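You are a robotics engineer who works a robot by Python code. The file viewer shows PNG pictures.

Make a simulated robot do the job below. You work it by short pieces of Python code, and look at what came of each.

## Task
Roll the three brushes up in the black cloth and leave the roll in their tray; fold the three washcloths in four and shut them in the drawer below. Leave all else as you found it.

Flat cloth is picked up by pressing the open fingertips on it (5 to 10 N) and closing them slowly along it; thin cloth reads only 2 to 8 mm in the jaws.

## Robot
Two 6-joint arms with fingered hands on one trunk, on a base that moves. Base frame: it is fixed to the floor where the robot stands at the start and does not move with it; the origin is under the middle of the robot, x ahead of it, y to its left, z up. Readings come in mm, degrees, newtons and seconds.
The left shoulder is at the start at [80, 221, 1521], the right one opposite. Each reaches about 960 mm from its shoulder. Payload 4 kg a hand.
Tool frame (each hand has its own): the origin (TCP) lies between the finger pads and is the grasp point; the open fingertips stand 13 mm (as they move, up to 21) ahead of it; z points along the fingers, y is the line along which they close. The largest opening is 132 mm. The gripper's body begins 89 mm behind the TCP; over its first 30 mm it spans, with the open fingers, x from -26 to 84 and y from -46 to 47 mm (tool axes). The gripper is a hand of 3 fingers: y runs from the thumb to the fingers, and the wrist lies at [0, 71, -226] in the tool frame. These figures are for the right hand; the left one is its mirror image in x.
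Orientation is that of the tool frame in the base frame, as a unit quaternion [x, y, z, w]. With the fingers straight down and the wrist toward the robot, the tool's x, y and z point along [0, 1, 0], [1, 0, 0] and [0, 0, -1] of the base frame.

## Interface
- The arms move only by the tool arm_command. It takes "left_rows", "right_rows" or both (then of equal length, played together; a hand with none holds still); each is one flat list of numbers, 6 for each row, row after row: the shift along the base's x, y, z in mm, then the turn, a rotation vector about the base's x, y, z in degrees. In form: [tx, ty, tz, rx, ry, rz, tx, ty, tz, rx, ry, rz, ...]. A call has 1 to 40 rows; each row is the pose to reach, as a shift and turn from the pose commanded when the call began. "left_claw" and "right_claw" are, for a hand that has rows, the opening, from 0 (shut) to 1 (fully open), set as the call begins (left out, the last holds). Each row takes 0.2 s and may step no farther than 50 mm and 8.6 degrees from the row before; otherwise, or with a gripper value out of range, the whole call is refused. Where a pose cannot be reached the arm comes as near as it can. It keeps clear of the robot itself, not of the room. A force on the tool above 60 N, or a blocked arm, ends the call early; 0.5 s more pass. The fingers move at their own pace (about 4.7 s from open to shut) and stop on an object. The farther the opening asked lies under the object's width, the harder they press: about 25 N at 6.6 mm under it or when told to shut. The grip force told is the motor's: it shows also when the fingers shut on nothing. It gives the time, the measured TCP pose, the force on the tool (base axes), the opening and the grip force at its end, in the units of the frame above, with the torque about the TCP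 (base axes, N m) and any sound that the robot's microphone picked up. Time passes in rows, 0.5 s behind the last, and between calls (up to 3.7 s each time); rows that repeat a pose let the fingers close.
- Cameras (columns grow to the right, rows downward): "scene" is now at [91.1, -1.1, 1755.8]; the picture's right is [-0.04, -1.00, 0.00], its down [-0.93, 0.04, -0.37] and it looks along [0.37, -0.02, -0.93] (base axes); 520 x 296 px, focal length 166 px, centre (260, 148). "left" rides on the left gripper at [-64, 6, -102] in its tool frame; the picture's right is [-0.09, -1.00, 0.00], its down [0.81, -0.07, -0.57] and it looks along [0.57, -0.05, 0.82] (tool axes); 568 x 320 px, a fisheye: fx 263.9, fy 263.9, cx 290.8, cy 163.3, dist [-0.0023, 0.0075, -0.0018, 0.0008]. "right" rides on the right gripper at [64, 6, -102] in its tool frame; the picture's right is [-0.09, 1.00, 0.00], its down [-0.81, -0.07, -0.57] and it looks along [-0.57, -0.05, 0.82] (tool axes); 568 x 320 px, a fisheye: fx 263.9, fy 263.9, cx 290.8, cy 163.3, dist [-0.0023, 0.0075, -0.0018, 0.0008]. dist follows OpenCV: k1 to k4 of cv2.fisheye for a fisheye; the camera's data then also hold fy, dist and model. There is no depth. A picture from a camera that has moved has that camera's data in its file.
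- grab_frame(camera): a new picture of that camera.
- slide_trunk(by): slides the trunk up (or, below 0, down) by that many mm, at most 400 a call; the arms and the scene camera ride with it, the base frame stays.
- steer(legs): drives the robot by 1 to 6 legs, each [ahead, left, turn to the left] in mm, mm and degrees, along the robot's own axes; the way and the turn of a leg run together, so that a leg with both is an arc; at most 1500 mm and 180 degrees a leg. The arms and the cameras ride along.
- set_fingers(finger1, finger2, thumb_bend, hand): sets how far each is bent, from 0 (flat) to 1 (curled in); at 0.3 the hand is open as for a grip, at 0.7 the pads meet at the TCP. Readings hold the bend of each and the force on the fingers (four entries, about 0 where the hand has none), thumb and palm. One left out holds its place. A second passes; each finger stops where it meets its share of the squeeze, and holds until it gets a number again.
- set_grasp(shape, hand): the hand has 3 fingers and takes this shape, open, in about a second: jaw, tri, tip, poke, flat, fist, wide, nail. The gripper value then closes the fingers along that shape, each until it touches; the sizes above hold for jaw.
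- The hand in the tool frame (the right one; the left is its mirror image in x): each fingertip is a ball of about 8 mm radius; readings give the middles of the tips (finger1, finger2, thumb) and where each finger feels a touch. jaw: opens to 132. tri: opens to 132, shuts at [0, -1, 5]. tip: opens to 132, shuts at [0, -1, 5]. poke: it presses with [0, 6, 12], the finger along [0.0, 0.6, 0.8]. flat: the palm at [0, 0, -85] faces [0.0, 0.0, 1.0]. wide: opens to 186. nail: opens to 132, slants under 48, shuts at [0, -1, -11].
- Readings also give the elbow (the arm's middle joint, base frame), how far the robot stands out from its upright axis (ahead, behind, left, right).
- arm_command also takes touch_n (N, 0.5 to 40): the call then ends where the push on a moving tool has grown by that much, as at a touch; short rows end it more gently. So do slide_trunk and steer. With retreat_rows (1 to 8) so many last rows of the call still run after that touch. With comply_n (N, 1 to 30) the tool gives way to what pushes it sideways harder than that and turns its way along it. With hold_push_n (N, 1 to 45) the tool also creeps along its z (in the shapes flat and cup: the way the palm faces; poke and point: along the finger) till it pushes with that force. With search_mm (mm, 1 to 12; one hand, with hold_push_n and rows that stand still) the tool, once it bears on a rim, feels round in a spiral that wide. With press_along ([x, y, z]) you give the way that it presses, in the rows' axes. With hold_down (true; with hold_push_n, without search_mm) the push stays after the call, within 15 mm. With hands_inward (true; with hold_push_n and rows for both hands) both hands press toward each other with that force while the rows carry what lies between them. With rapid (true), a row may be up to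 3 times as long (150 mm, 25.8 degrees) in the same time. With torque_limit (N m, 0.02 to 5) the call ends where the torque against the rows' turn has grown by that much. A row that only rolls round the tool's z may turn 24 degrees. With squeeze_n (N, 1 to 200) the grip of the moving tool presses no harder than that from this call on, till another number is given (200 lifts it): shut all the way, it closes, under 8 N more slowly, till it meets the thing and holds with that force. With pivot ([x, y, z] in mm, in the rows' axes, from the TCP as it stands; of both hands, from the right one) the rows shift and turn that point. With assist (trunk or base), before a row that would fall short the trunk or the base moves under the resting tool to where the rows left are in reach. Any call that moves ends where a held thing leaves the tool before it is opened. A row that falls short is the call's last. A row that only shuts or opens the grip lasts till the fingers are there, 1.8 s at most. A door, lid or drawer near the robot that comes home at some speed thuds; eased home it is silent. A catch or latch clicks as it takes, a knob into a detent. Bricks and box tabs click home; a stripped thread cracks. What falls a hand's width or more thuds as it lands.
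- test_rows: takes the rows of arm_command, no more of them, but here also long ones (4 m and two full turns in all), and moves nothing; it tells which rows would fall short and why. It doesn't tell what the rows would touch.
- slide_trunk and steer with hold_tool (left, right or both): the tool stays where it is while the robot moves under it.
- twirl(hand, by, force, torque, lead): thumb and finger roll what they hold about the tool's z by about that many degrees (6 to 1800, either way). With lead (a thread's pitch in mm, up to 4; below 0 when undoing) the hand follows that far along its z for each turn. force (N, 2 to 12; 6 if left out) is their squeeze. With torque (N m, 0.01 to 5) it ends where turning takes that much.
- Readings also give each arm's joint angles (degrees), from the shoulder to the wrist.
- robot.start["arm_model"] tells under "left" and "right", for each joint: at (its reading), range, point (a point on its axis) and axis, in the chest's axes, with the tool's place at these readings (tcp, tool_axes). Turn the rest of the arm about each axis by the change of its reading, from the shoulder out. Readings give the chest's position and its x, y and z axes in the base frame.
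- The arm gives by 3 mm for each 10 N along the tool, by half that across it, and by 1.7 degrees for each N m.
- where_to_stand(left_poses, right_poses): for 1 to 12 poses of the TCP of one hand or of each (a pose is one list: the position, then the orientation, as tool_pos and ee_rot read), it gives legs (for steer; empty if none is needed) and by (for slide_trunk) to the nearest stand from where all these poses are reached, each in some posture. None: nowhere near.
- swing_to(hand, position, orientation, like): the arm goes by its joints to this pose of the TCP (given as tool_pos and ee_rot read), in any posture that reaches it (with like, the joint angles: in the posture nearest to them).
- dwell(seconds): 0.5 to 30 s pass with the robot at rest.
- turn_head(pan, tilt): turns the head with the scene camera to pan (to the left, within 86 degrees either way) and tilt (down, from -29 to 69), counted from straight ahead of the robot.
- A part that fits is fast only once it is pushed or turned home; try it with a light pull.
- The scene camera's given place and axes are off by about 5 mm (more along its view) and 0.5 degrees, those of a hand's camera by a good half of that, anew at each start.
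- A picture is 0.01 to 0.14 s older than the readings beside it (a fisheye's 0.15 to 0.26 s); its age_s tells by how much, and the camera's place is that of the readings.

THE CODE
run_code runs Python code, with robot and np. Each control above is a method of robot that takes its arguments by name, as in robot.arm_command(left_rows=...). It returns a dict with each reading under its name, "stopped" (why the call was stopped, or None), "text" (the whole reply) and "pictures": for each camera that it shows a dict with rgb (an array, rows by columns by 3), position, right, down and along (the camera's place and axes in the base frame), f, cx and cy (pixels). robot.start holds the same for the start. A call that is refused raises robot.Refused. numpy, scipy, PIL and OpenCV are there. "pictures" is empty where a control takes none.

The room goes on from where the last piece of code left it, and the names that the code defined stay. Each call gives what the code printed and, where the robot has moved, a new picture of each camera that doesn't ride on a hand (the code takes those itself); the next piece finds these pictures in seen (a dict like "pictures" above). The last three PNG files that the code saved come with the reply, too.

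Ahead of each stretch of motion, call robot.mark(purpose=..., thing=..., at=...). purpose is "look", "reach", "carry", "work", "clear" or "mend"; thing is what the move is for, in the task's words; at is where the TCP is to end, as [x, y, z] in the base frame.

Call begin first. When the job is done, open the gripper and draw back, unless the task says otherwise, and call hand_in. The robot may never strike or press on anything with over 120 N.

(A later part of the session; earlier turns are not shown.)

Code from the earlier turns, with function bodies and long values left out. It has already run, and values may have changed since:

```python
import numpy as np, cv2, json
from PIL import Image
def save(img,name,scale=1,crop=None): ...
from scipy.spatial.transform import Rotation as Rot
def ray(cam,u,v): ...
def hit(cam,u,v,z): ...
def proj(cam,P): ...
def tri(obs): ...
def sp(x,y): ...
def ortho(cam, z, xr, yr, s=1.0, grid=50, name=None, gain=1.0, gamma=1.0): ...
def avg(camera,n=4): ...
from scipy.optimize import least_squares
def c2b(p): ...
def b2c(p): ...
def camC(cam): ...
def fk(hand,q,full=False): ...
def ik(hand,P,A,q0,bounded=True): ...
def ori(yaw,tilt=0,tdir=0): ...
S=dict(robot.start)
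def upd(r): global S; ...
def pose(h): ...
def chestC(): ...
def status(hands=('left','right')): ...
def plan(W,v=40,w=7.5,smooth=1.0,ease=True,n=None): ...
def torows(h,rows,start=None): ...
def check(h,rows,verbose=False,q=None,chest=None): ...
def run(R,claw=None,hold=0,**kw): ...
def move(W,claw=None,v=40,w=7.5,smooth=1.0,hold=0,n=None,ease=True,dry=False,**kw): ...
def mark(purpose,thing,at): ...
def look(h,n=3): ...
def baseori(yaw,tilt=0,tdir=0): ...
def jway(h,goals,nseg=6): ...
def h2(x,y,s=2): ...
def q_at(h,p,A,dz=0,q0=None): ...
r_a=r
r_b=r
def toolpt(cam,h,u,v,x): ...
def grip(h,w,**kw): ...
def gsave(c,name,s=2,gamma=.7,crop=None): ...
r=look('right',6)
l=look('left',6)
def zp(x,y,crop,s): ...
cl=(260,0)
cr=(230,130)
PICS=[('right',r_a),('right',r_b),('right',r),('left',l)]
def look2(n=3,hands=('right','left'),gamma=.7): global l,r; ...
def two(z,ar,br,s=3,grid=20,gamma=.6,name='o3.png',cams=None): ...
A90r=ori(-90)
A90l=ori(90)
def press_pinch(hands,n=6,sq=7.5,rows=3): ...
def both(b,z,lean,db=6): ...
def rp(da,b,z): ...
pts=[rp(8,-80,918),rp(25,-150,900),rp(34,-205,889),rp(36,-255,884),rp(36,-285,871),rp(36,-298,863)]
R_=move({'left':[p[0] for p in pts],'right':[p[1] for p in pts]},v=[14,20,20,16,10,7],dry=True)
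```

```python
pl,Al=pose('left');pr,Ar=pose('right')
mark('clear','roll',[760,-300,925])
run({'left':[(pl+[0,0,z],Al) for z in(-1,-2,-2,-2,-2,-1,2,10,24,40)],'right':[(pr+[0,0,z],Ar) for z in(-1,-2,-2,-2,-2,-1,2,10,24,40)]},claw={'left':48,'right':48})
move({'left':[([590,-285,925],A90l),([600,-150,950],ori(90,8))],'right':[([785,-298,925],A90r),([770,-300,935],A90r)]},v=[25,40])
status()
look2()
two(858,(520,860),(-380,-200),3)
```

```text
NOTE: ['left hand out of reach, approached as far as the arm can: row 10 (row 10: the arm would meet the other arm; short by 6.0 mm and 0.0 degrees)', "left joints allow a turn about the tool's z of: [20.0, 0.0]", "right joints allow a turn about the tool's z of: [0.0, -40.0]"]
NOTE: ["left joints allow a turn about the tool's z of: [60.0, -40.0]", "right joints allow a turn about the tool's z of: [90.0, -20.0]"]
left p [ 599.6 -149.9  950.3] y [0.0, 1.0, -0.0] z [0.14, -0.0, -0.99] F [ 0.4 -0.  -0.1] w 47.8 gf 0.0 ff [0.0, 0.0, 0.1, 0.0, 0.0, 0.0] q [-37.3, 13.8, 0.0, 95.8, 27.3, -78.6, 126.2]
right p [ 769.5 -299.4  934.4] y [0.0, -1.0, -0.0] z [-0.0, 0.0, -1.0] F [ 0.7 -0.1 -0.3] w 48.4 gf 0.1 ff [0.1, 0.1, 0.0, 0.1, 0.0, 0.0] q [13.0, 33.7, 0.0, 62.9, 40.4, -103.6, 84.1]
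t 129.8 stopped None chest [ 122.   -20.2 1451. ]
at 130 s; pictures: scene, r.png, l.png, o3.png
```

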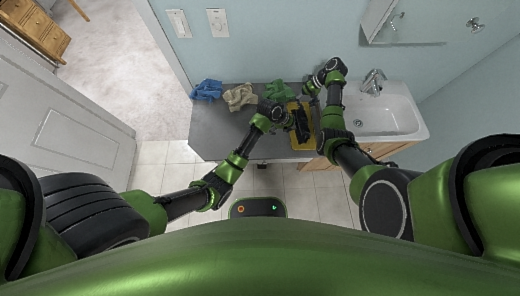

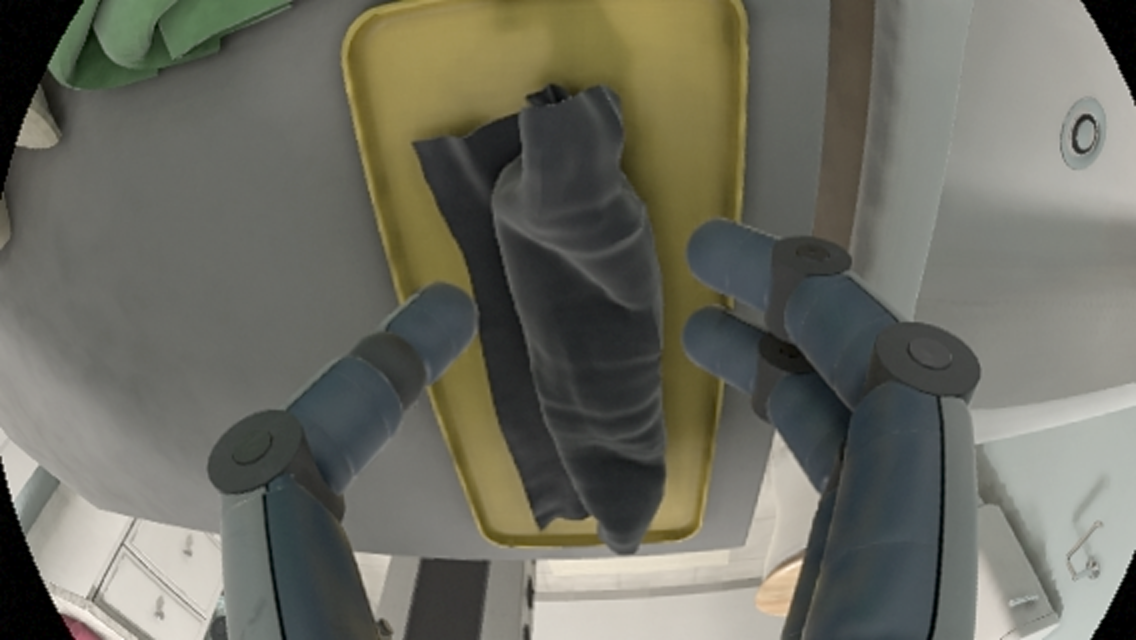

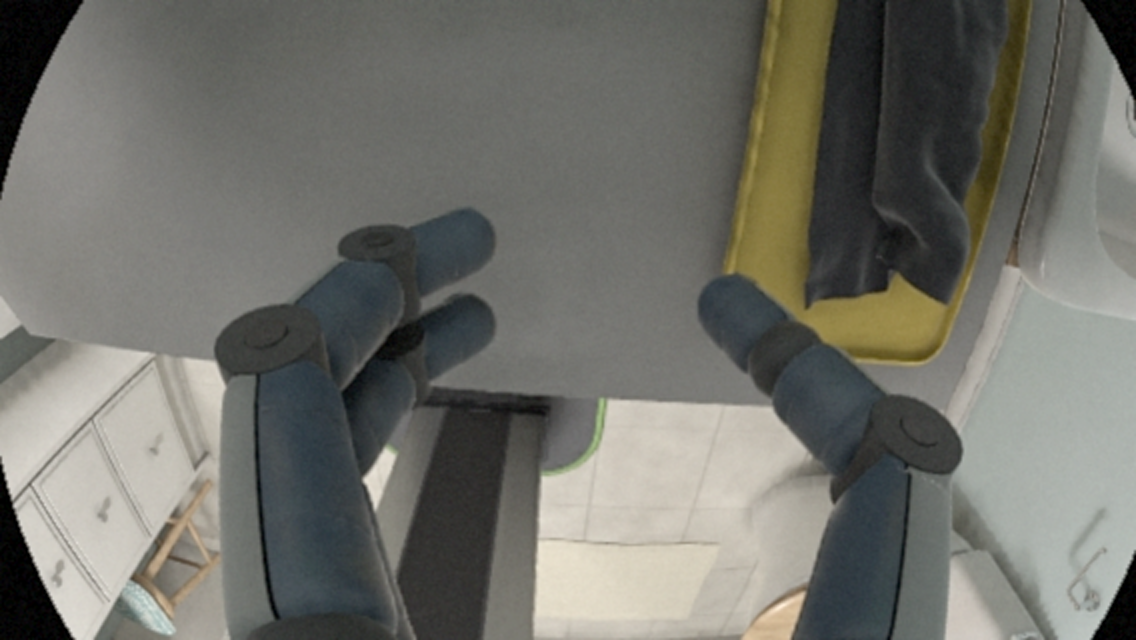

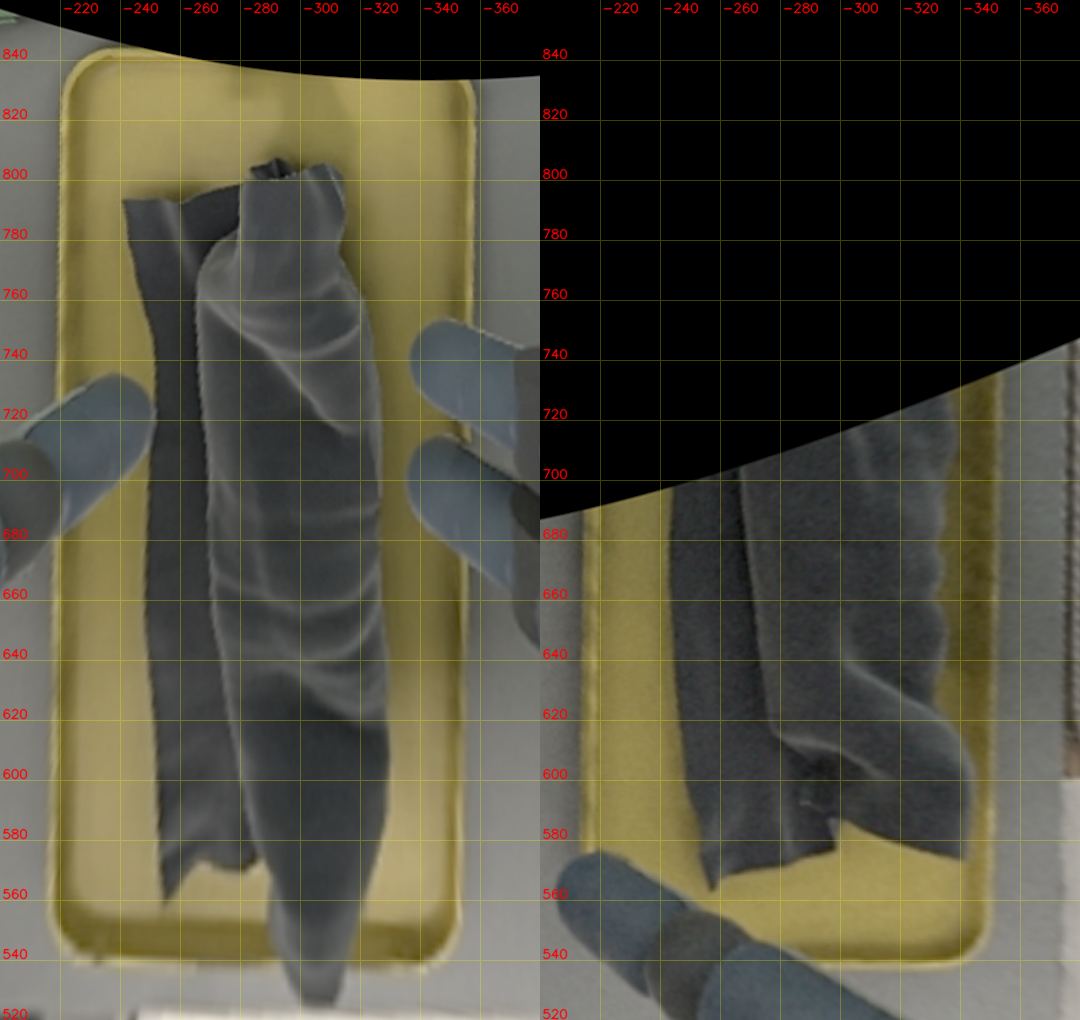

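```python
mark('work','roll',[695,-255,873])
move({'right':[([705,-309,915],A90r),([693,-311,893],A90r),([693,-311,880],A90r)],'left':[([575,40,975],ori(92,18)),([570,130,985],ori(92,20)),([570,150,985],ori(92,20))]},claw={'right':0},v=[30,16,8],smooth=.6)
move({'right':[([693,-311,864],A90r)]},v=4,ease=False,touch_n=3)
status(['right'])
look2(hands=['right'])
```

```text
NOTE: ["left joints allow a turn about the tool's z of: [20.0, -70.0]", "right joints allow a turn about the tool's z of: [90.0, -20.0]"]
STOPPED: stopped in row 5 (right hand): the force on the tool changed by as much as was asked; the commanded pose now lies on the row's line, as far along as the tool got
NOTE: ["right joints allow a turn about the tool's z of: [90.0, -20.0]", "stopped in row 5 (right hand): the force on the tool changed by as much as was asked; the commanded pose now lies on the row's line, as far along as the tool got"]
right p [ 693.8 -311.3  871.8] y [-0.0, -1.0, 0.0] z [-0.0, -0.0, -1.0] F [-0.1 -0.3  0.9] w 0.0 gf 14.5 ff [0.1, 0.0, 0.1, 0.0, 0.0, 0.0] q [16.1, 20.9, 0.0, 72.8, 39.2, -103.0, 80.2]
t 136.0 stopped stopped in row 5 (right hand): the force on the tool changed by as much as was asked; the commanded pose now lies on the row's line, as far along as the tool got chest [ 121.1  -19.3 1450.9]
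at 136 s; pictures: scene, r.png
```

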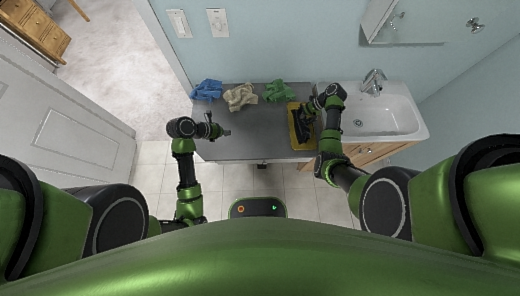

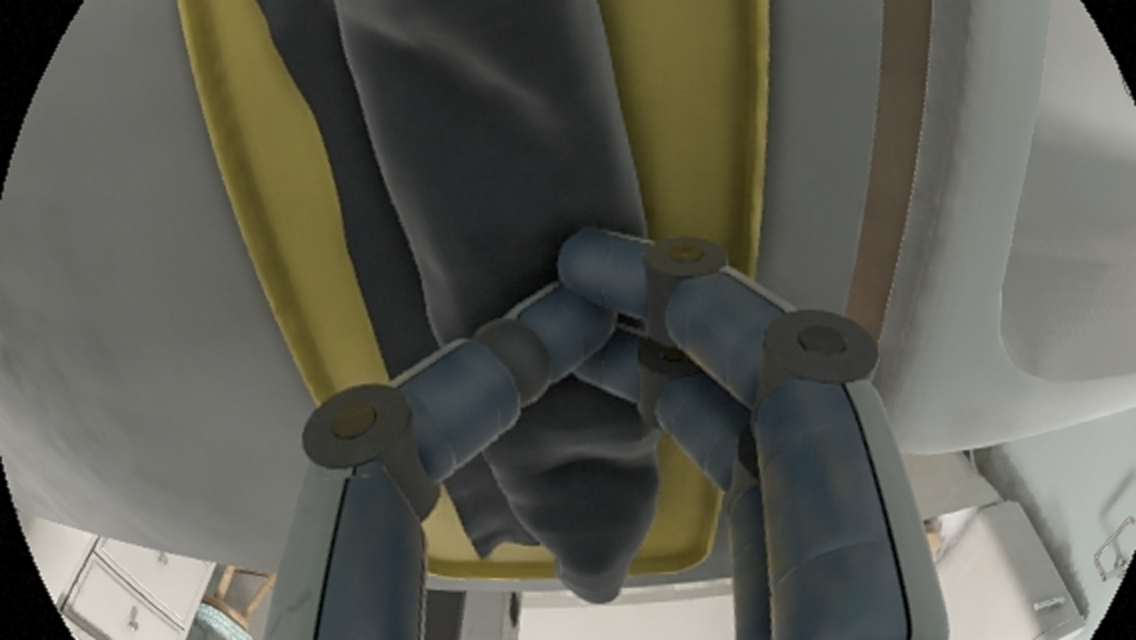

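```python
p,A=pose('right')
run({'right':[(p+[0,5.4*(i+1),0],A) for i in range(10)]},hold_push_n=2.5)
status(['right'])
p,A=pose('right')
mark('clear','roll',[745,-265,965])
move({'right':[(p+[0,0,25],A),([735,-265,965],ori(-90,8))]},v=[14,30],claw={'right':50})
status(['right'])
look2(hands=['right'])
ortho(r,858,(520,860),(-380,-200),3,name='o.png',grid=20,gamma=.6)
```

```text
NOTE: ["right joints allow a turn about the tool's z of: [80.0, -30.0]"]
right p [ 693.4 -257.4  869.3] y [-0.0, -1.0, 0.0] z [-0.0, -0.0, -1.0] F [ 0.1 -1.5  2.4] w 0.0 gf 14.2 ff [0.0, 0.0, 0.0, 0.0, 0.0, 0.0] q [10.1, 18.9, 0.0, 75.4, 39.7, -99.6, 85.2]
t 138.4 stopped None chest [ 120.6  -19.  1451. ]
NOTE: ["right joints allow a turn about the tool's z of: [80.0, -20.0]"]
right p [ 735.1 -265.   964.5] y [0.0, -1.0, -0.0] z [0.14, 0.0, -0.99] F [ 0.4 -0.4 -0.3] w 50.2 gf 0.1 ff [0.0, 0.0, 0.0, 0.0, 0.0, 0.0] q [10.9, 21.9, 0.0, 86.5, 42.4, -104.6, 88.6]
t 140.1 stopped None chest [ 121.   -19.1 1451. ]
at 140 s; pictures: scene, r.png, o.png
```

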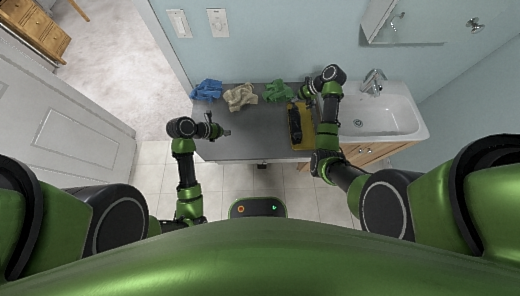

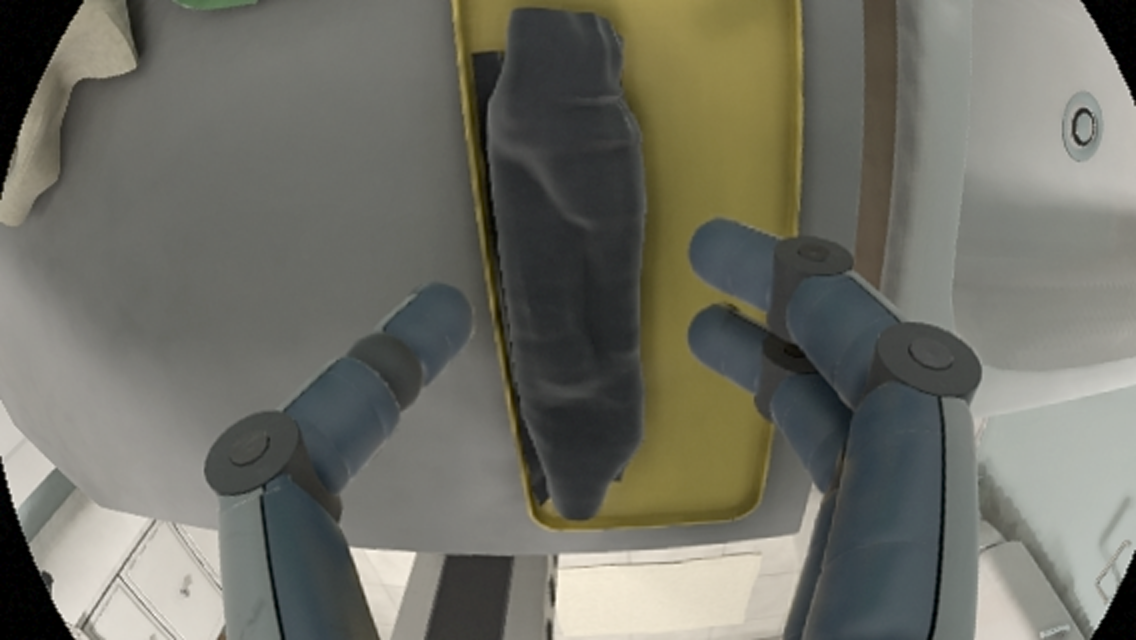

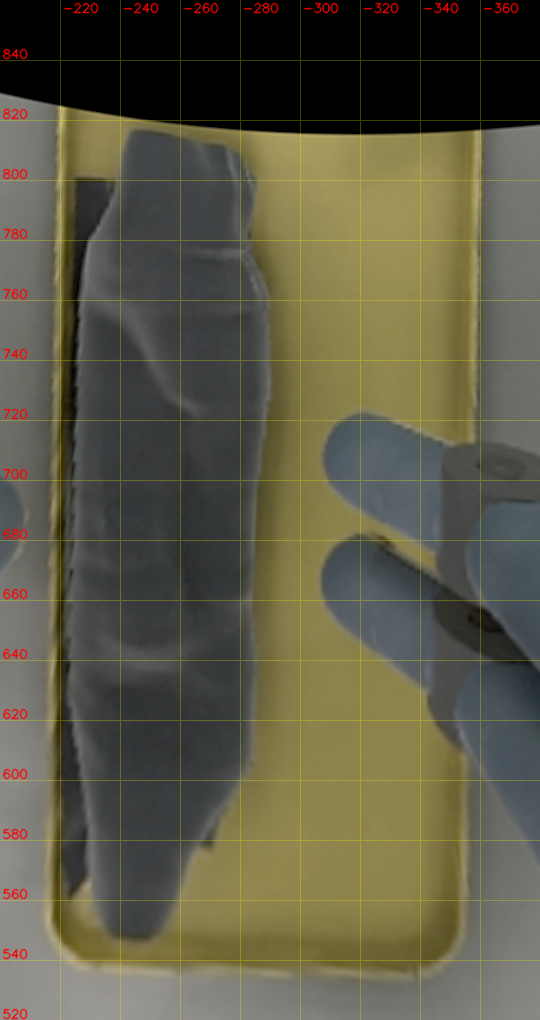

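```python
def rays_cam(cam,uv):
    x=(uv[:,0]-cam['cx'])/cam['f']; y=(uv[:,1]-cam['cy'])/cam['fy']
    k=cam['dist']; td=np.hypot(x,y); t=td.copy()
    for _ in range(8): t=td/(1+k[0]*t**2+k[1]*t**4+k[2]*t**6+k[3]*t**8)
    s=np.sin(t)/np.maximum(td,1e-9)
    return np.stack([x*s,y*s,np.cos(t)],1)
def camR(c): return np.stack([c['right'],c['down'],c['along']],1)
sift=cv2.SIFT_create(contrastThreshold=0.012)
feat=[]
for h,c in PICS:
    g=cv2.cvtColor(c['rgb'],cv2.COLOR_RGB2GRAY); g=cv2.resize(cv2.GaussianBlur(g,(0,0),.6),None,fx=2,fy=2,interpolation=cv2.INTER_CUBIC)
    rgb=cv2.resize(c['rgb'],None,fx=2,fy=2).astype(int)
    gs=cv2.GaussianBlur(g,(0,0),3)
    dark=(gs<62).astype(np.uint8); dark=cv2.dilate(dark,np.ones((17,17),np.uint8))
    kp,de=sift.detectAndCompute(g,(1-dark)*255)
    uv=(np.array([k.pt for k in kp])+.5)/2-.5
    feat.append((uv,de,rays_cam(c,uv)))
print(len(PICS),[len(f[0]) for f in feat])
bf=cv2.BFMatcher(); M=[]
for i in range(len(PICS)):
    for j in range(i+1,len(PICS)):
        ci,cj=PICS[i][1],PICS[j][1]; t=cj['position']-ci['position']
        if np.linalg.norm(t)<25: continue
        ms=[m for m,n in bf.knnMatch(feat[i][1],feat[j][1],k=2) if m.distance<.7*n.distance]
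        for m in ms:
            if PICS[i][0]==PICS[j][0] and np.linalg.norm(feat[i][0][m.queryIdx]-feat[j][0][m.trainIdx])<3: continue
            a_=feat[i][2][m.queryIdx]; b_=feat[j][2][m.trainIdx]
            d1=camR(ci)@a_; d2=camR(cj)@b_; n_=np.cross(t,d1); n_/=np.linalg.norm(n_)
            if abs(n_@d2)<.035: M.append((i,j,a_,b_))
print(len(M), sum(PICS[m[0]][0]!=PICS[m[1]][0] for m in M))
I_=np.array([m[0] for m in M]);J_=np.array([m[1] for m in M]);A_=np.array([m[2] for m in M]);B_=np.array([m[3] for m in M])
Rs=np.array([camR(c) for h,c in PICS]);Ps=np.array([c['position'] for h,c in PICS]);isL=np.array([h=='left' for h,c in PICS])
def resid(x,raw=False):
    dR=[Rot.from_rotvec(np.radians(x[0:3])).as_matrix(),Rot.from_rotvec(np.radians(x[6:9])).as_matrix()]; dT=[x[3:6],x[9:12]]
    R2=np.array([Rs[k]@dR[int(isL[k])] for k in range(len(Rs))]); P2=np.array([Ps[k]+Rs[k]@dT[int(isL[k])] for k in range(len(Rs))])
    d1=np.einsum('nij,nj->ni',R2[I_],A_); d2=np.einsum('nij,nj->ni',R2[J_],B_); t=P2[J_]-P2[I_]; t/=np.linalg.norm(t,axis=1)[:,None]
    n1=np.cross(t,d1);n2=np.cross(t,d2)
    e=np.einsum('ni,ni->n',n1,d2)/np.sqrt((n1**2).sum(1)+(n2**2).sum(1))*264
    if raw: return e
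    return np.r_[e,x[0:3]/.4,x[3:6]/1.0,x[6:9]/.4,x[9:12]/1.0]
sol=least_squares(resid,np.zeros(12),loss='cauchy',f_scale=.7)
print(np.round(sol.x,2).tolist(),np.median(abs(resid(np.zeros(12),True))),np.median(abs(resid(sol.x,True))))
cov=np.linalg.inv(sol.jac.T@sol.jac); print(np.round(np.sqrt(np.diag(cov)),2).tolist())
```

```text
42 [397, 341, 207, 309, 182, 347, 177, 331, 183, 355, 240, 460, 113, 367, 444, 493, 438, 595, 320, 448, 148, 306, 103, 271, 287, 472, 189, 509, 250, 475, 217, 433, 91, 353, 221, 433, 149, 383, 319, 539, 239, 312]
9501 3236
[0.08, -0.12, -0.41, 2.64, -5.13, 0.02, -0.07, 0.09, -0.02, -1.75, -5.02, -4.09] 0.5625804360715877 0.3750262595644327
[0.05, 0.04, 0.04, 0.51, 1.52, 0.8, 0.05, 0.05, 0.04, 0.63, 1.54, 0.82]
at 140 s; pictures: none, as the robot has not moved
```

```python
def corr(h,c,x):
    o=0 if h=='right' else 6
    R0=camR(c); R2=R0@Rot.from_rotvec(np.radians(x[o:o+3])).as_matrix()
    c2=dict(c); c2['right'],c2['down'],c2['along']=R2[:,0],R2[:,1],R2[:,2]; c2['position']=c['position']+R0@x[o+3:o+6]
    return c2
def drawtips(h,c):
    im=cv2.resize((255*(c['rgb']/255.)**.6).astype(np.uint8),None,fx=4,fy=4,interpolation=cv2.INTER_CUBIC)
    p,A=pose(h)
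    for t in S[h+'_fingertips']:
        P=p+A@np.array(t); uv=(proj(c,P)+.5)*4-.5; rad=8/np.linalg.norm(P-c['position'])*264*4
        cv2.circle(im,tuple(int(round(v)) for v in uv),int(round(rad)),(255,0,0),1,cv2.LINE_AA)
    return im[380:800,700:1700]
look2(6)
print(S['right_fingertips'],S['left_fingertips'])
Image.fromarray(np.vstack([drawtips('right',r),drawtips('left',l)])).save('t.png')
```

```text
[[11.3, 33.7, 5.2], [-11.9, 34.0, 5.2], [-0.6, -33.9, 4.0]] [[-11.9, 31.6, 5.2], [12.5, 32.2, 4.7], [0.0, -32.6, 4.1]]
at 140 s; pictures: r.png, l.png, t.png
```

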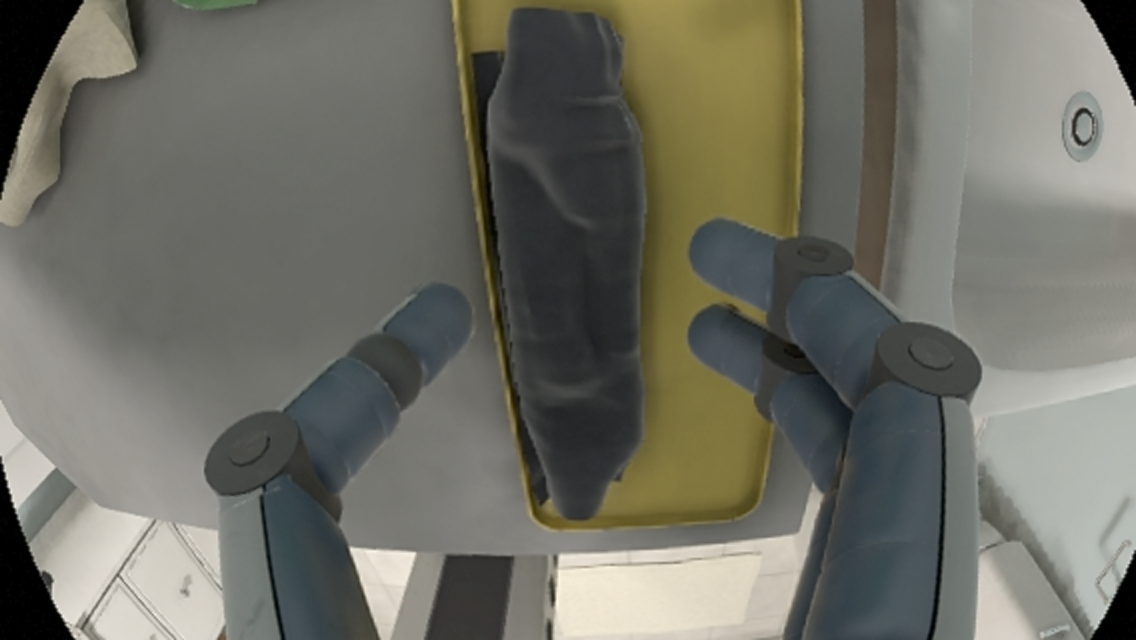

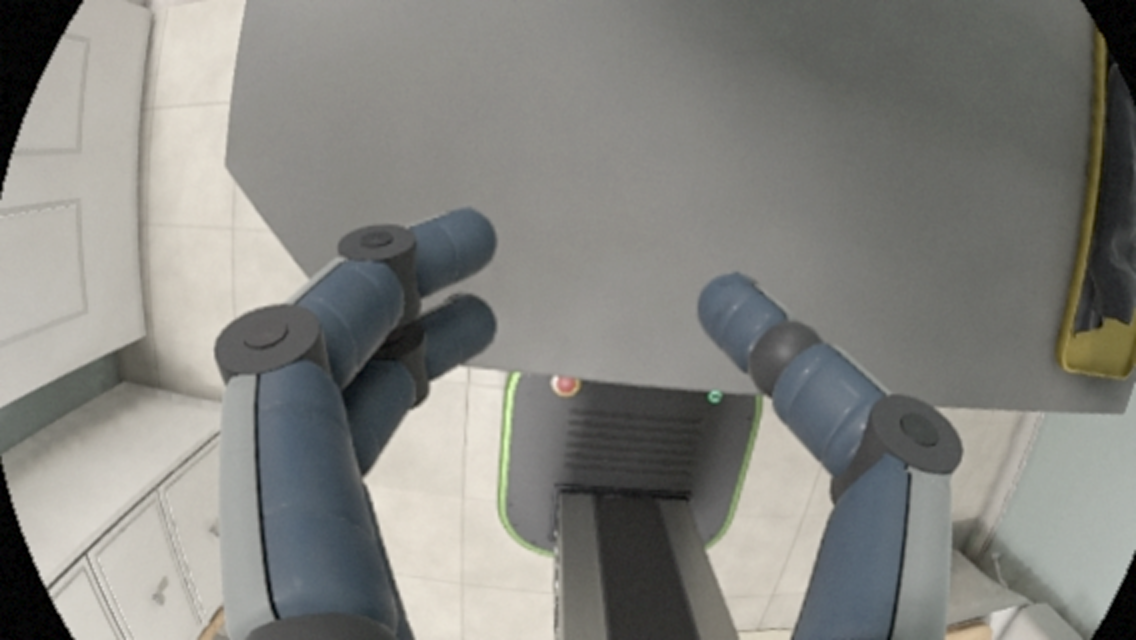

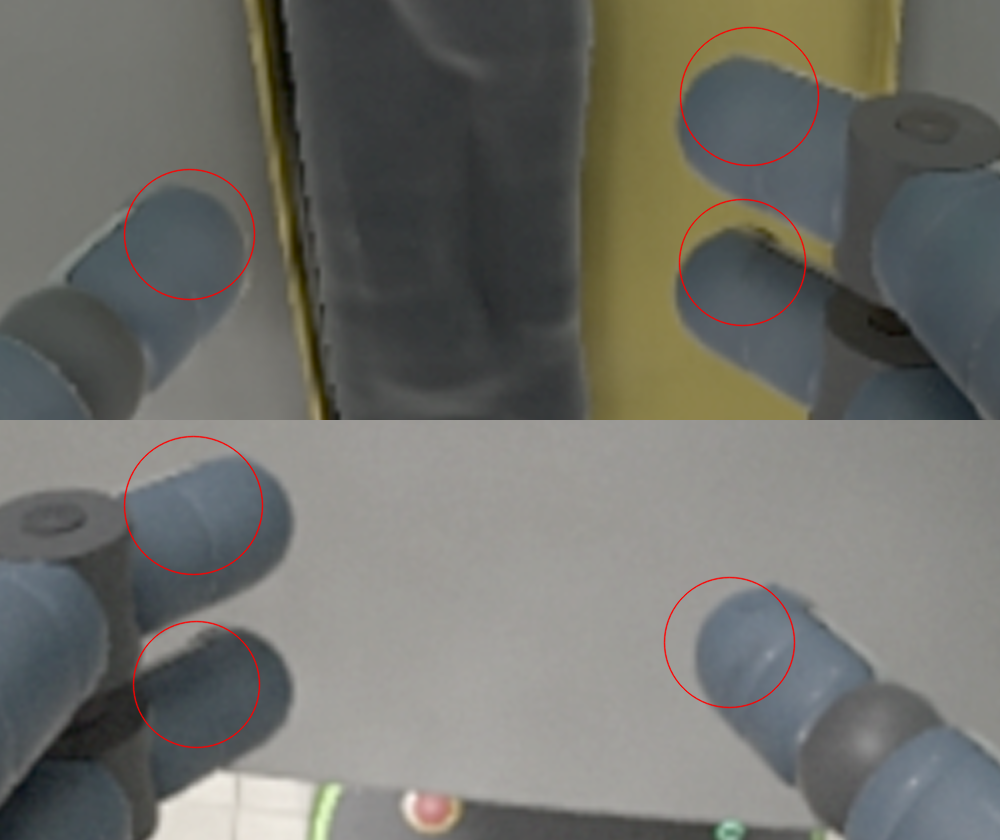

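```python
def findpic(h,p):
    best=min([(np.linalg.norm(c['pose'][0]-np.array(p)),k) for k,(hh,c) in enumerate(PICS) if hh==h and 'pose' in c]); return PICS[best[1]][1]
EP=[('right',findpic('right',[732.8,-128.7,879.9]) if False else r_a,[(480,474),(700,463)]),('right',r_b,[(480,540),(700,532)]),
 ('right',findpic('right',[737.6,9.1,915.4]),[(480,570),(700,545)]),('right',findpic('right',[735.4,-109.3,914.7]),[(480,560),(640,557)]),
 ('right',findpic('right',[654,-61.5,887.7]),[(450,525),(700,518)]),('right',findpic('right',[661.6,-80.4,903.2]),[(420,510),(680,505)]),('right',r,[(450,552),(600,553)]),
 ('left',findpic('left',[554.7,35.4,914.7]),[(200,334),(600,324),(900,313)]),('left',findpic('left',[553.3,-42.3,892.1]),[(150,310),(620,355),(1000,378)]),
 ('left',l,[(480,369),(700,391),(1000,410)]),('left',findpic('left',[565.1,-109.1,914.7]),[(100,302),(600,347),(950,367)])]
TIP={'right':[(746,124),(738,291),(180,251)],'left':[(224,104),(230,270),(760,231)]}
tipsP={h:[pose(h)[0]+pose(h)[1]@np.array(t) for t in S[h+'_fingertips']] for h in TIP}
camsNow={'right':r,'left':l}
def resid2(x,show=False):
    e=list(resid(x[:12],True)*.25); e2=[];e3=[]
    for h in TIP:
        c=corr(h,camsNow[h],x)
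        for P,uv in zip(tipsP[h],TIP[h]): e2+=list(proj(c,P)-((np.array(uv)+[700,380]+.5)/4-.5))
    for h,c0,pts in EP:
        c=corr(h,c0,x)
        for uv in pts:
            P=hit(c,*h2(*uv),x[14]); Q=np.array([x[12]+x[13]*P[1]/1000,P[1],x[14]]); e3.append(proj(c,Q)[1]-h2(*uv)[1])
    if show: print(np.array(e2),np.array(e3))
    return np.r_[e,e2,e3,x[0:3]/.4,x[3:6]/3,x[6:9]/.4,x[9:12]/3,(x[14]-840.5)/.7]
sol=least_squares(resid2,np.r_[np.zeros(12),497,0,840.5],loss='soft_l1',f_scale=.7)
print(np.round(sol.x,2).tolist()); resid2(sol.x,True); print(np.median(abs(resid(sol.x[:12],True))))
CAL=sol.x[:12].copy()
cc=lambda h,c: corr(h,c,CAL)
print(tri([(cc('left',PICS[3][1]),*zp(290,440,cl,5)),(cc('right',PICS[2][1]),*zp(440,765,cr,5))]))
```

```text
[0.07, -0.01, -0.3, 0.66, -3.0, 0.5, -0.13, 0.14, 0.09, -3.54, -1.29, -1.69, 497.24, 3.23, 839.89]
[-0.  -0.1  0.  -0.5  0.8  1.9 -0.2 -2.  -1.5  0.5 -2.3 -0.2] [-0.5 -0.4  0.3 -0.2  1.6 -0.1  0.5 -0.3  0.6 -0.4  0.1 -1.7  0.9 -0.2  0.3 -0.8  0.7  3.1  1.1  0.8 -1.3 -1.2 -0.5  0.1 -1.   0.9]
0.3913887820102362
(array([575.1, -60.4, 854.8]), [0.4, 0.4])
at 140 s; pictures: none, as the robot has not moved
```

```python
def look(h,n=3):
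    c=camC(avg(h,n))
    return corr(h,c,CAL) if h in('left','right') else c
W={'right':[([760,-150,1000],ori(-90,35)),([770,-70,1000],ori(-90,48))],'left':[([690,175,1000],ori(90,38)),([770,190,1000],ori(90,48))]}
mark('reach','beige washcloth',[770,-70,1000])
move(W,claw={'left':110,'right':110},v=32,w=6)
status()
look2(5,gamma=.8)
two(860,(720,1060),(-300,400),1.0,grid=50,gamma=.8)
```

```text
NOTE: ["left joints allow a turn about the tool's z of: [260.0, -70.0]", "right joints allow a turn about the tool's z of: [50.0, -280.0]"]
left p [770.2 190.7 999.7] y [0.0, 1.0, -0.0] z [0.74, -0.0, -0.67] F [ 2.2 -0.5 -0.8] w 110.2 gf 0.0 ff [0.0, 0.0, 0.0, 0.1, 0.0, 0.0] q [8.3, 4.9, 0.0, 103.4, 48.7, -73.3, 63.9]
right p [770.1 -68.9 999.5] y [0.0, -1.0, -0.0] z [0.75, 0.0, -0.67] F [ 0.2 -0.8 -0.8] w 109.6 gf 0.1 ff [0.0, 0.0, 0.1, 0.1, 0.0, 0.0] q [-13.7, 5.9, 0.0, 102.0, 35.0, -58.8, 80.6]
t 142.8 stopped None chest [ 121.2  -18.2 1451. ]
at 143 s; pictures: scene, r.png, l.png, o3.png
```

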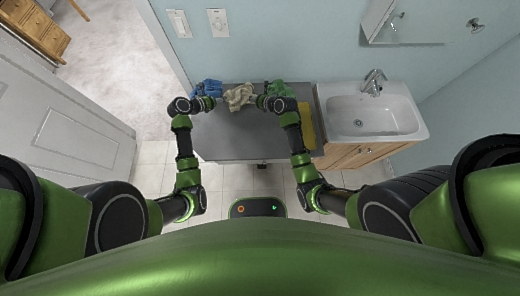

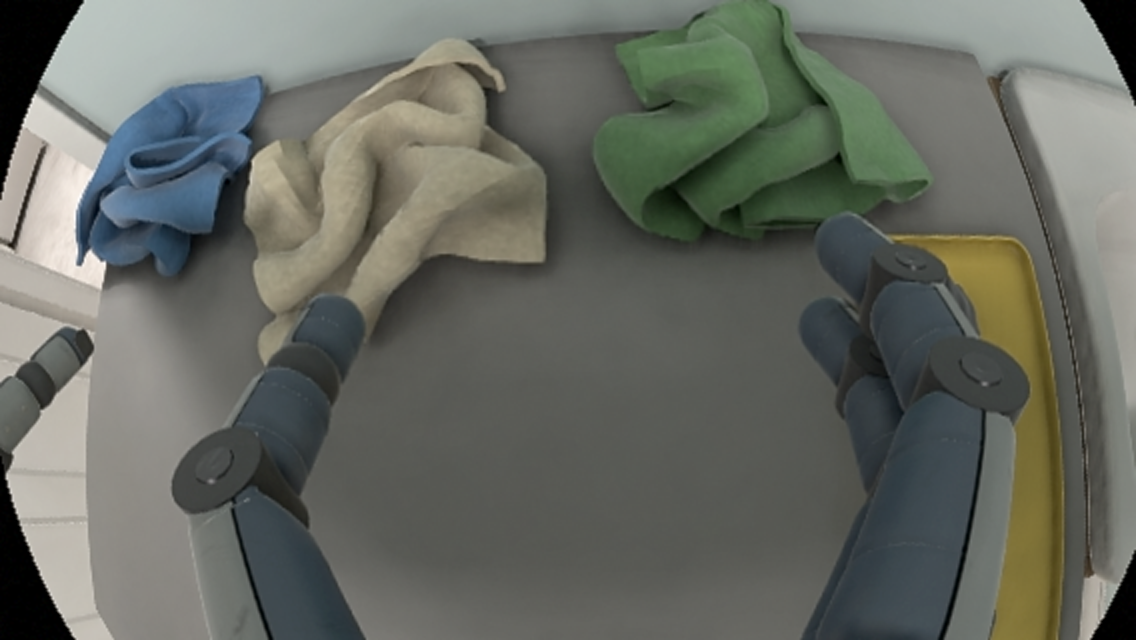

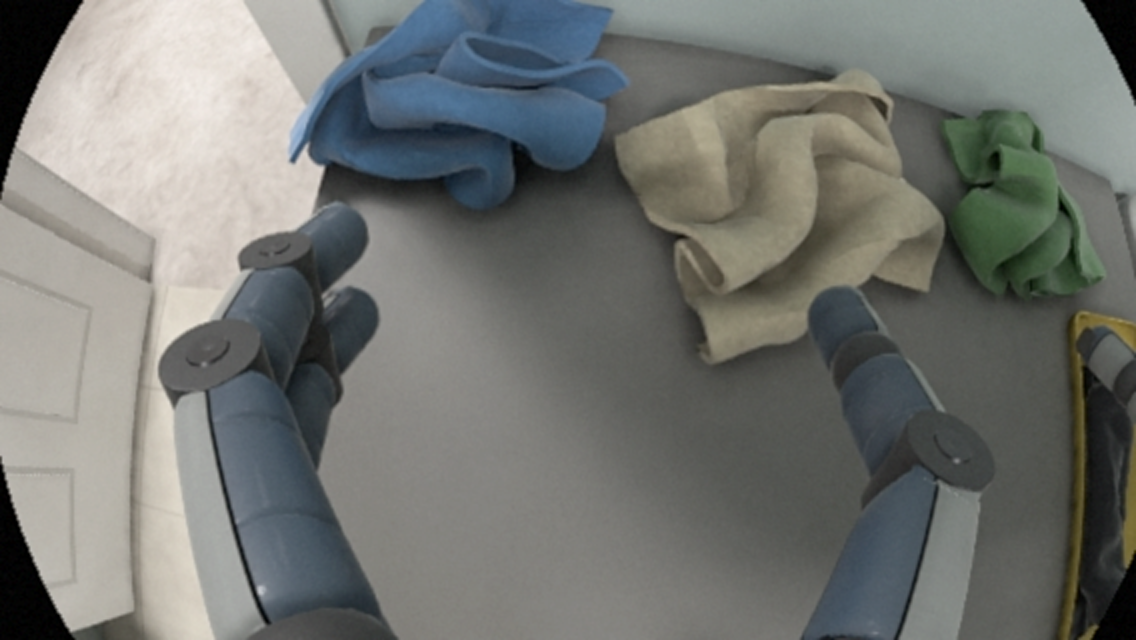

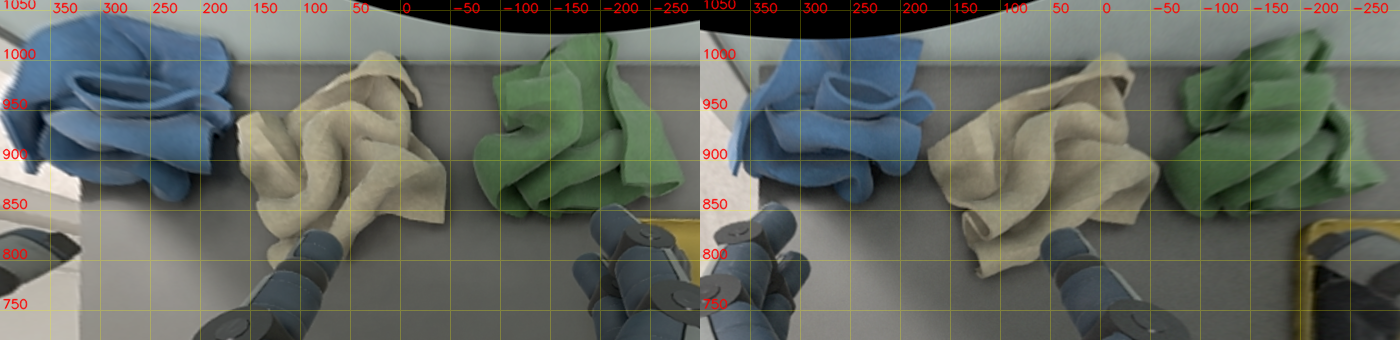

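```python
r=look('right',12); l=look('left',12); rW,lW=r,l
def enh(c,crop,s,gamma=.85):
    x0,y0,x1,y1=crop; a=c['rgb'][y0:y1,x0:x1].astype(np.float32)
    a=cv2.resize(a,None,fx=s,fy=s,interpolation=cv2.INTER_LANCZOS4)
    b=cv2.GaussianBlur(a,(0,0),s*1.2); a=a+.9*(a-b)
    return np.clip(255*(np.clip(a,0,255)/255)**gamma,0,255).astype(np.uint8)
def side(ims,name):
    H=max(i.shape[0] for i in ims)
    Image.fromarray(np.hstack([np.pad(i,((0,H-i.shape[0]),(0,6),(0,0))) for i in ims])).save(name)
side([enh(r,(110,10,285,195),4),enh(l,(300,20,480,195),4)],'b.png')
side([enh(r,(290,0,475,135),4),enh(l,(460,40,568,160),5)],'g.png')
side([enh(l,(135,0,325,115),4),enh(r,(30,25,145,150),5)],'u.png')
```

```text
at 143 s; pictures: b.png, g.png, u.png
```

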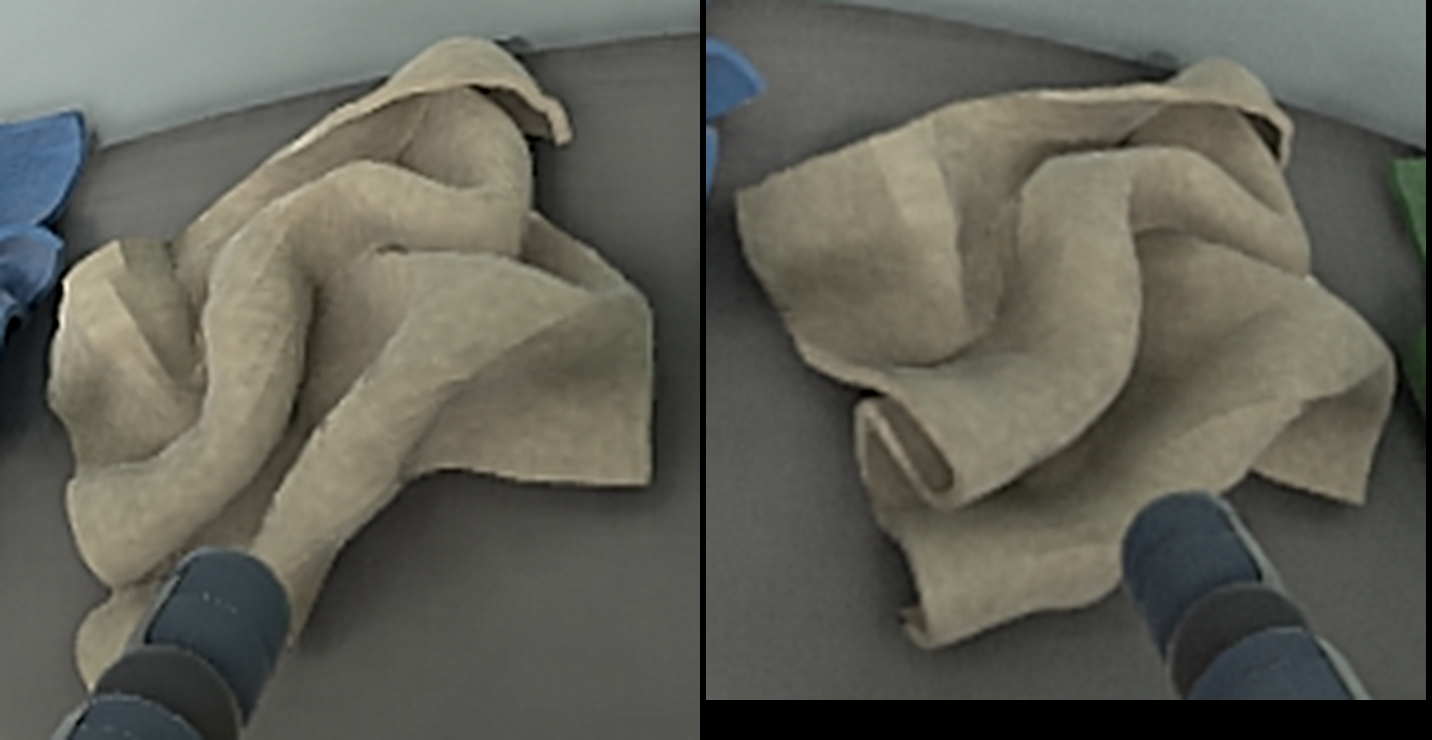

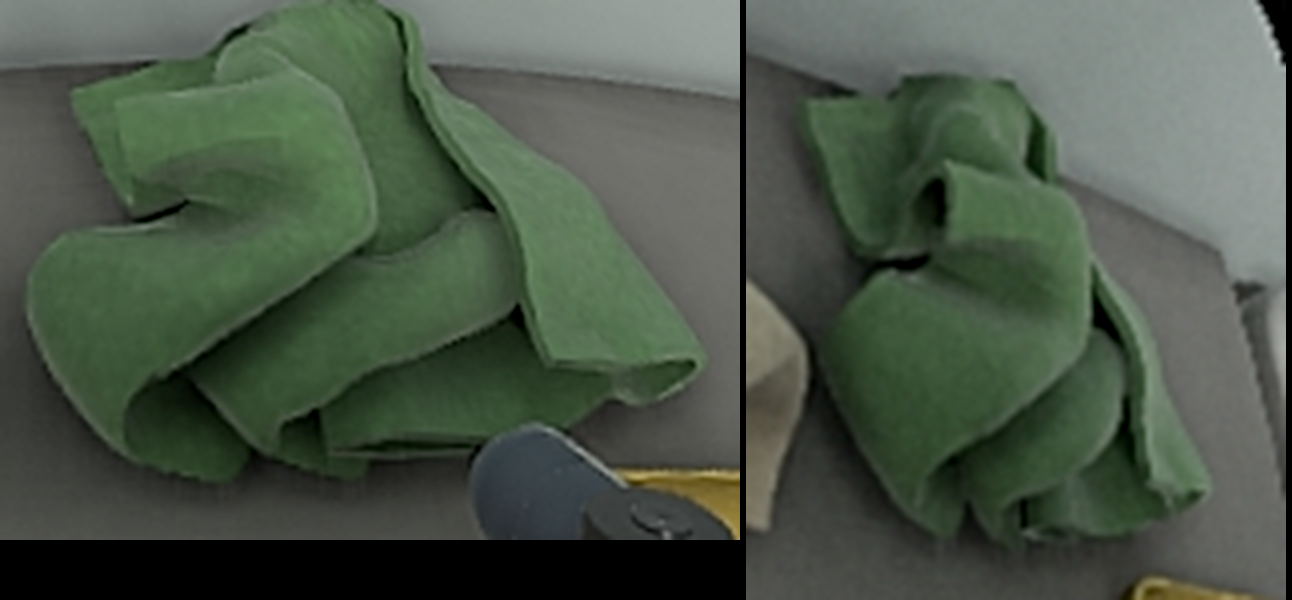

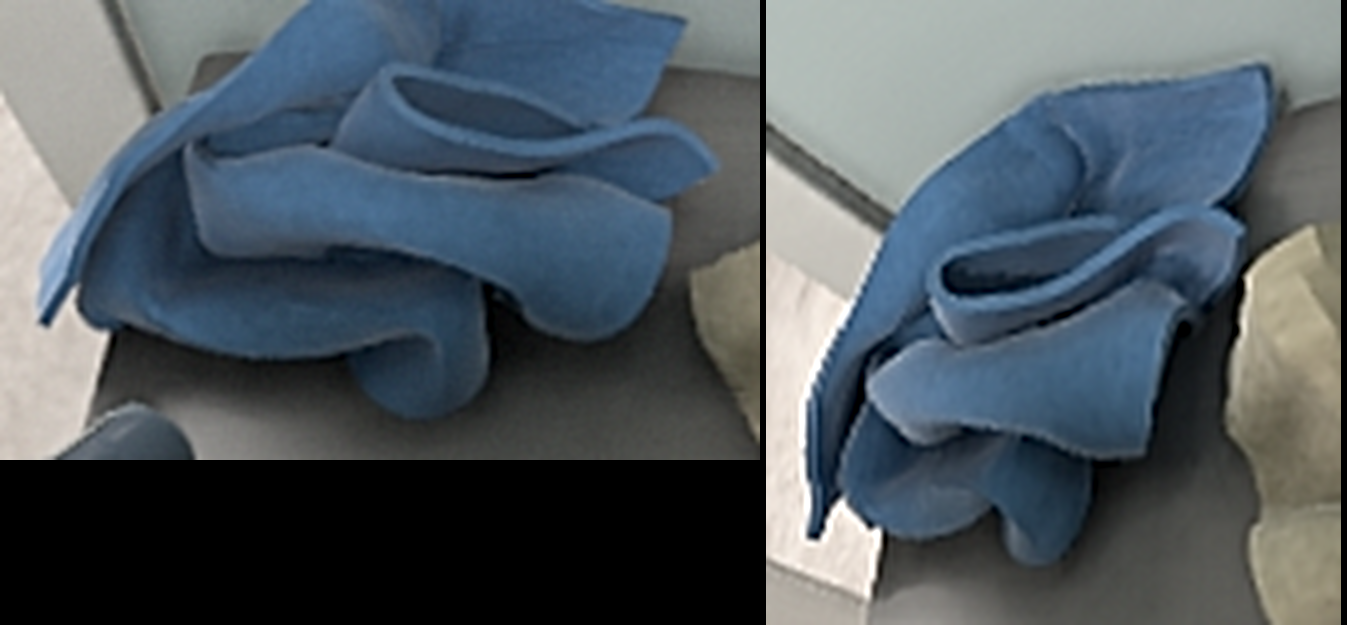

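```python
def T2(pr_,cr_,sr_,pl_,cl_,sl_,cams=None):
    cr0,cl0=cams or (r,l)
    return tri([(cr0,*zp(*pr_,cr_,sr_)),(cl0,*zp(*pl_,cl_,sl_))])
bR=(110,10);bL=(300,20)
print('beige')
for n,a_,b_ in [('C1',(650,484),(1363-706,502)),('C2',(65,280),(738-706,192)),('ridge',(120,242),(930-706,120)),('C3',(562,143),(1284-706,168)),('C3b',(552,100),(1290-706,115)),('arch',(440,88),(1160-706,92)),('mid',(290,150),(990-706,97)),('top',(375,162),(1130-706,150))]:
    print(n,T2(a_,bR,4,b_,bL,4))
print('green')
for n,a_,b_ in [('G1',(72,92),(806-746,102)),('G2',(550,362),(1145-746,478)),('loop',(703,358),(1205-746,485)),('back',(400,15),(1030-746,110)),('G3',(330,455),(1025-746,535)),('fold',(117,100),(948-746,163))]:
    print(n,T2(a_,(290,0),4,b_,(460,40),5))
print('blue')
for n,a_,b_ in [('B1',(815-766,538),(45,322)),('B2',(1267-766,67),(685,22)),('B3',(1240-766,232),(716,168)),('loop',(935-766,275),(388,72))]:
    print(n,T2(a_,(30,25),5,b_,(135,0),4))
print(hit(r,*h2(975,55),840),hit(l,*h2(370,28),840),hit(r,*h2(560,35),840))
```

```text
beige
C1 (array([840.5, -42.6, 850.3]), [0.0, 0.0])
C2 (array([932.8, 169.4, 847.5]), [11.2, 11.2])
ridge (array([928.7, 120.6, 883.4]), [0.1, 0.1])
C3 (array([953.9, -19.7, 863.7]), [3.0, 3.0])
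C3b (array([966.4, -18. , 874.5]), [5.6, 5.6])
arch (array([984.8,  22.9, 858.7]), [1.4, 1.4])
mid (array([980.3,  83.6, 844.3]), [3.3, 3.3])
top (array([953.6,  41.5, 861.2]), [2.3, 2.3])
green
G1 (array([988.3, -93.3, 853.4]), [0.4, 0.4])
G2 (array([ 872.7, -220.5,  867.4]), [0.1, 0.1])
loop (array([ 881.7, -285.1,  857. ]), [0.7, 0.7])
back (array([1012. , -208.3,  867.4]), [0.0, 0.0])
G3 (array([ 848.6, -151.3,  858.8]), [0.8, 0.8])
fold (array([ 943. , -102.3,  897.1]), [0.3, 0.3])
blue
B1 (array([885.1, 364.5, 861.6]), [0.3, 0.3])
B2 (array([1017.5,  177.6,  860.9]), [0.3, 0.3])
B3 (array([949.8, 166.4, 863.3]), [0.8, 0.8])
loop (array([940.2, 260.6, 904. ]), [1.4, 1.4])
[1013.2 -398.4  840. ] [1013.7  352.6  840. ] [1017.2  -56.2  840. ]
at 143 s; pictures: none, as the robot has not moved
```

```python
cA_=cc('left',findpic('left',[549.4,159.4,972])); cB_=cc('right',findpic('right',[661.6,-80.4,903.2]))
def vline(c1,u1,c2,u2):
    o1,d1=ray(c1,*h2(*u1));o2,d2=ray(c2,*h2(*u2))
    t=np.linalg.solve(np.stack([d1[:2],-d2[:2]],1),o2[:2]-o1[:2]); return o1+t[0]*d1,(o2+t[1]*d2)[2]
for u1,u2 in [((562,560),(494,560)),((603,560),(533,560)),((668,560),(617,560)),((722,560),(661,560))]: print(vline(cA_,u1,cB_,u2))
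# drawer knob from the scene pictures
def scan(h,p,dz,oris):
    out=[]
    for A in oris:
        best=None
        for q0 in ([0,10,0,90,40,-90,95],[0,10,0,90,10,-90,20]):
            q,e=q_at(h,p,A,dz,q0)
            if best is None or e<best[1]-.5: best=(q,e)
        out.append('%5.0f'%best[1] if best[1]>1 else '   ok')
    return ' '.join(out)
cp,cA=chestC()
yaws=[0,-30,-60,-90,-120,-150,-180]
for p in ([540,-120,862],[680,-120,862],[800,-120,862],[650,-120,1130]):
    for dz in(-60,60):
        for tilt,td in((0,0),(45,0),(45,45),(45,90),(75,45)):
            print(p,dz,tilt,td,scan('right',p,dz,[ori(y,tilt,td) for y in yaws]))
```

```text
(array([ 24.9, 107.8, 483.7]), np.float64(601.4348549478107))
(array([ 31.4,  46.2, 485.9]), np.float64(605.4647023133882))
(array([-20.5, -77.9, 424.9]), np.float64(581.831116221303))
(array([  38. , -142.2,  490.8]), np.float64(620.1366462015477))
[540, -120, 862] -60 0 0    98    62     8    ok    ok    ok    73
[540, -120, 862] -60 45 0    ok    ok    ok    ok    ok    ok    ok
[540, -120, 862] -60 45 45    ok    ok    ok    ok    ok    ok    ok
[540, -120, 862] -60 45 90    81    64    21    ok    ok    ok    13
[540, -120, 862] -60 75 45    ok    ok    ok    ok    ok    ok    ok
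[540, -120, 862] 60 0 0    37     5    ok    ok    ok    ok    63
[540, -120, 862] 60 45 0    ok    ok    ok    ok    ok    ok    ok
[540, -120, 862] 60 45 45    ok    ok    ok    ok    ok    ok    ok
[540, -120, 862] 60 45 90    28    27    ok    ok    ok    ok    ok
[540, -120, 862] 60 75 45    ok    ok    ok    ok    ok    ok    ok
[680, -120, 862] -60 0 0    50    51    ok    ok    ok    ok    65
[680, -120, 862] -60 45 0    ok    ok    ok    ok    ok    ok    ok
[680, -120, 862] -60 45 45    ok    ok    ok    ok    ok    ok    ok
[680, -120, 862] -60 45 90    34    49     4    ok    ok    ok    19
[680, -120, 862] -60 75 45    ok    ok    ok    ok    ok    ok    ok
[680, -120, 862] 60 0 0    ok    ok    ok    ok    ok    ok    55
[680, -120, 862] 60 45 0    ok    ok    ok    ok    ok    ok    ok
[680, -120, 862] 60 45 45    ok    ok    ok    ok    ok    ok    ok
[680, -120, 862] 60 45 90    12    19    17     5    ok    ok    ok
[680, -120, 862] 60 75 45    ok    ok    ok     9    10     2    ok
[800, -120, 862] -60 0 0    17     8    ok    ok    ok    ok    56
[800, -120, 862] -60 45 0    ok    ok    ok    ok    ok    ok    ok
[800, -120, 862] -60 45 45    ok    ok    ok    ok    ok    ok    ok
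[800, -120, 862] -60 45 90    30    34    27    11    ok    ok     6
[800, -120, 862] -60 75 45    ok    ok    ok    ok    ok    ok    ok
[800, -120, 862] 60 0 0    55    47    32    11    ok    ok    45
[800, -120, 862] 60 45 0    ok    ok    ok    ok    ok    ok    ok
[800, -120, 862] 60 45 45    ok     3     7     4    ok    ok    ok
[800, -120, 862] 60 45 90    73    79    75    61    41    19     1
[800, -120, 862] 60 75 45    10    30    45    53    51    41    24
[650, -120, 1130] -60 0 0   214   163    99    45     8    ok    63
[650, -120, 1130] -60 45 0    79    54     8    ok    ok    ok    60
[650, -120, 1130] -60 45 45    87    51    ok    ok    ok    ok    62
[650, -120, 1130] -60 45 90   139    79    11    ok    ok    32   120
[650, -120, 1130] -60 75 45     7    ok    ok    ok    ok    ok    ok
[650, -120, 1130] 60 0 0   164   123    62    ok    ok    ok    75
[650, -120, 1130] 60 45 0    28     3    ok    ok    ok    ok    ok
[650, -120, 1130] 60 45 45    45    22    ok    ok    ok    ok    28
[650, -120, 1130] 60 45 90   120    79    18    ok    ok    ok    72
[650, -120, 1130] 60 75 45    ok    ok    ok    ok    ok    ok    ok
at 143 s; pictures: none, as the robot has not moved
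```

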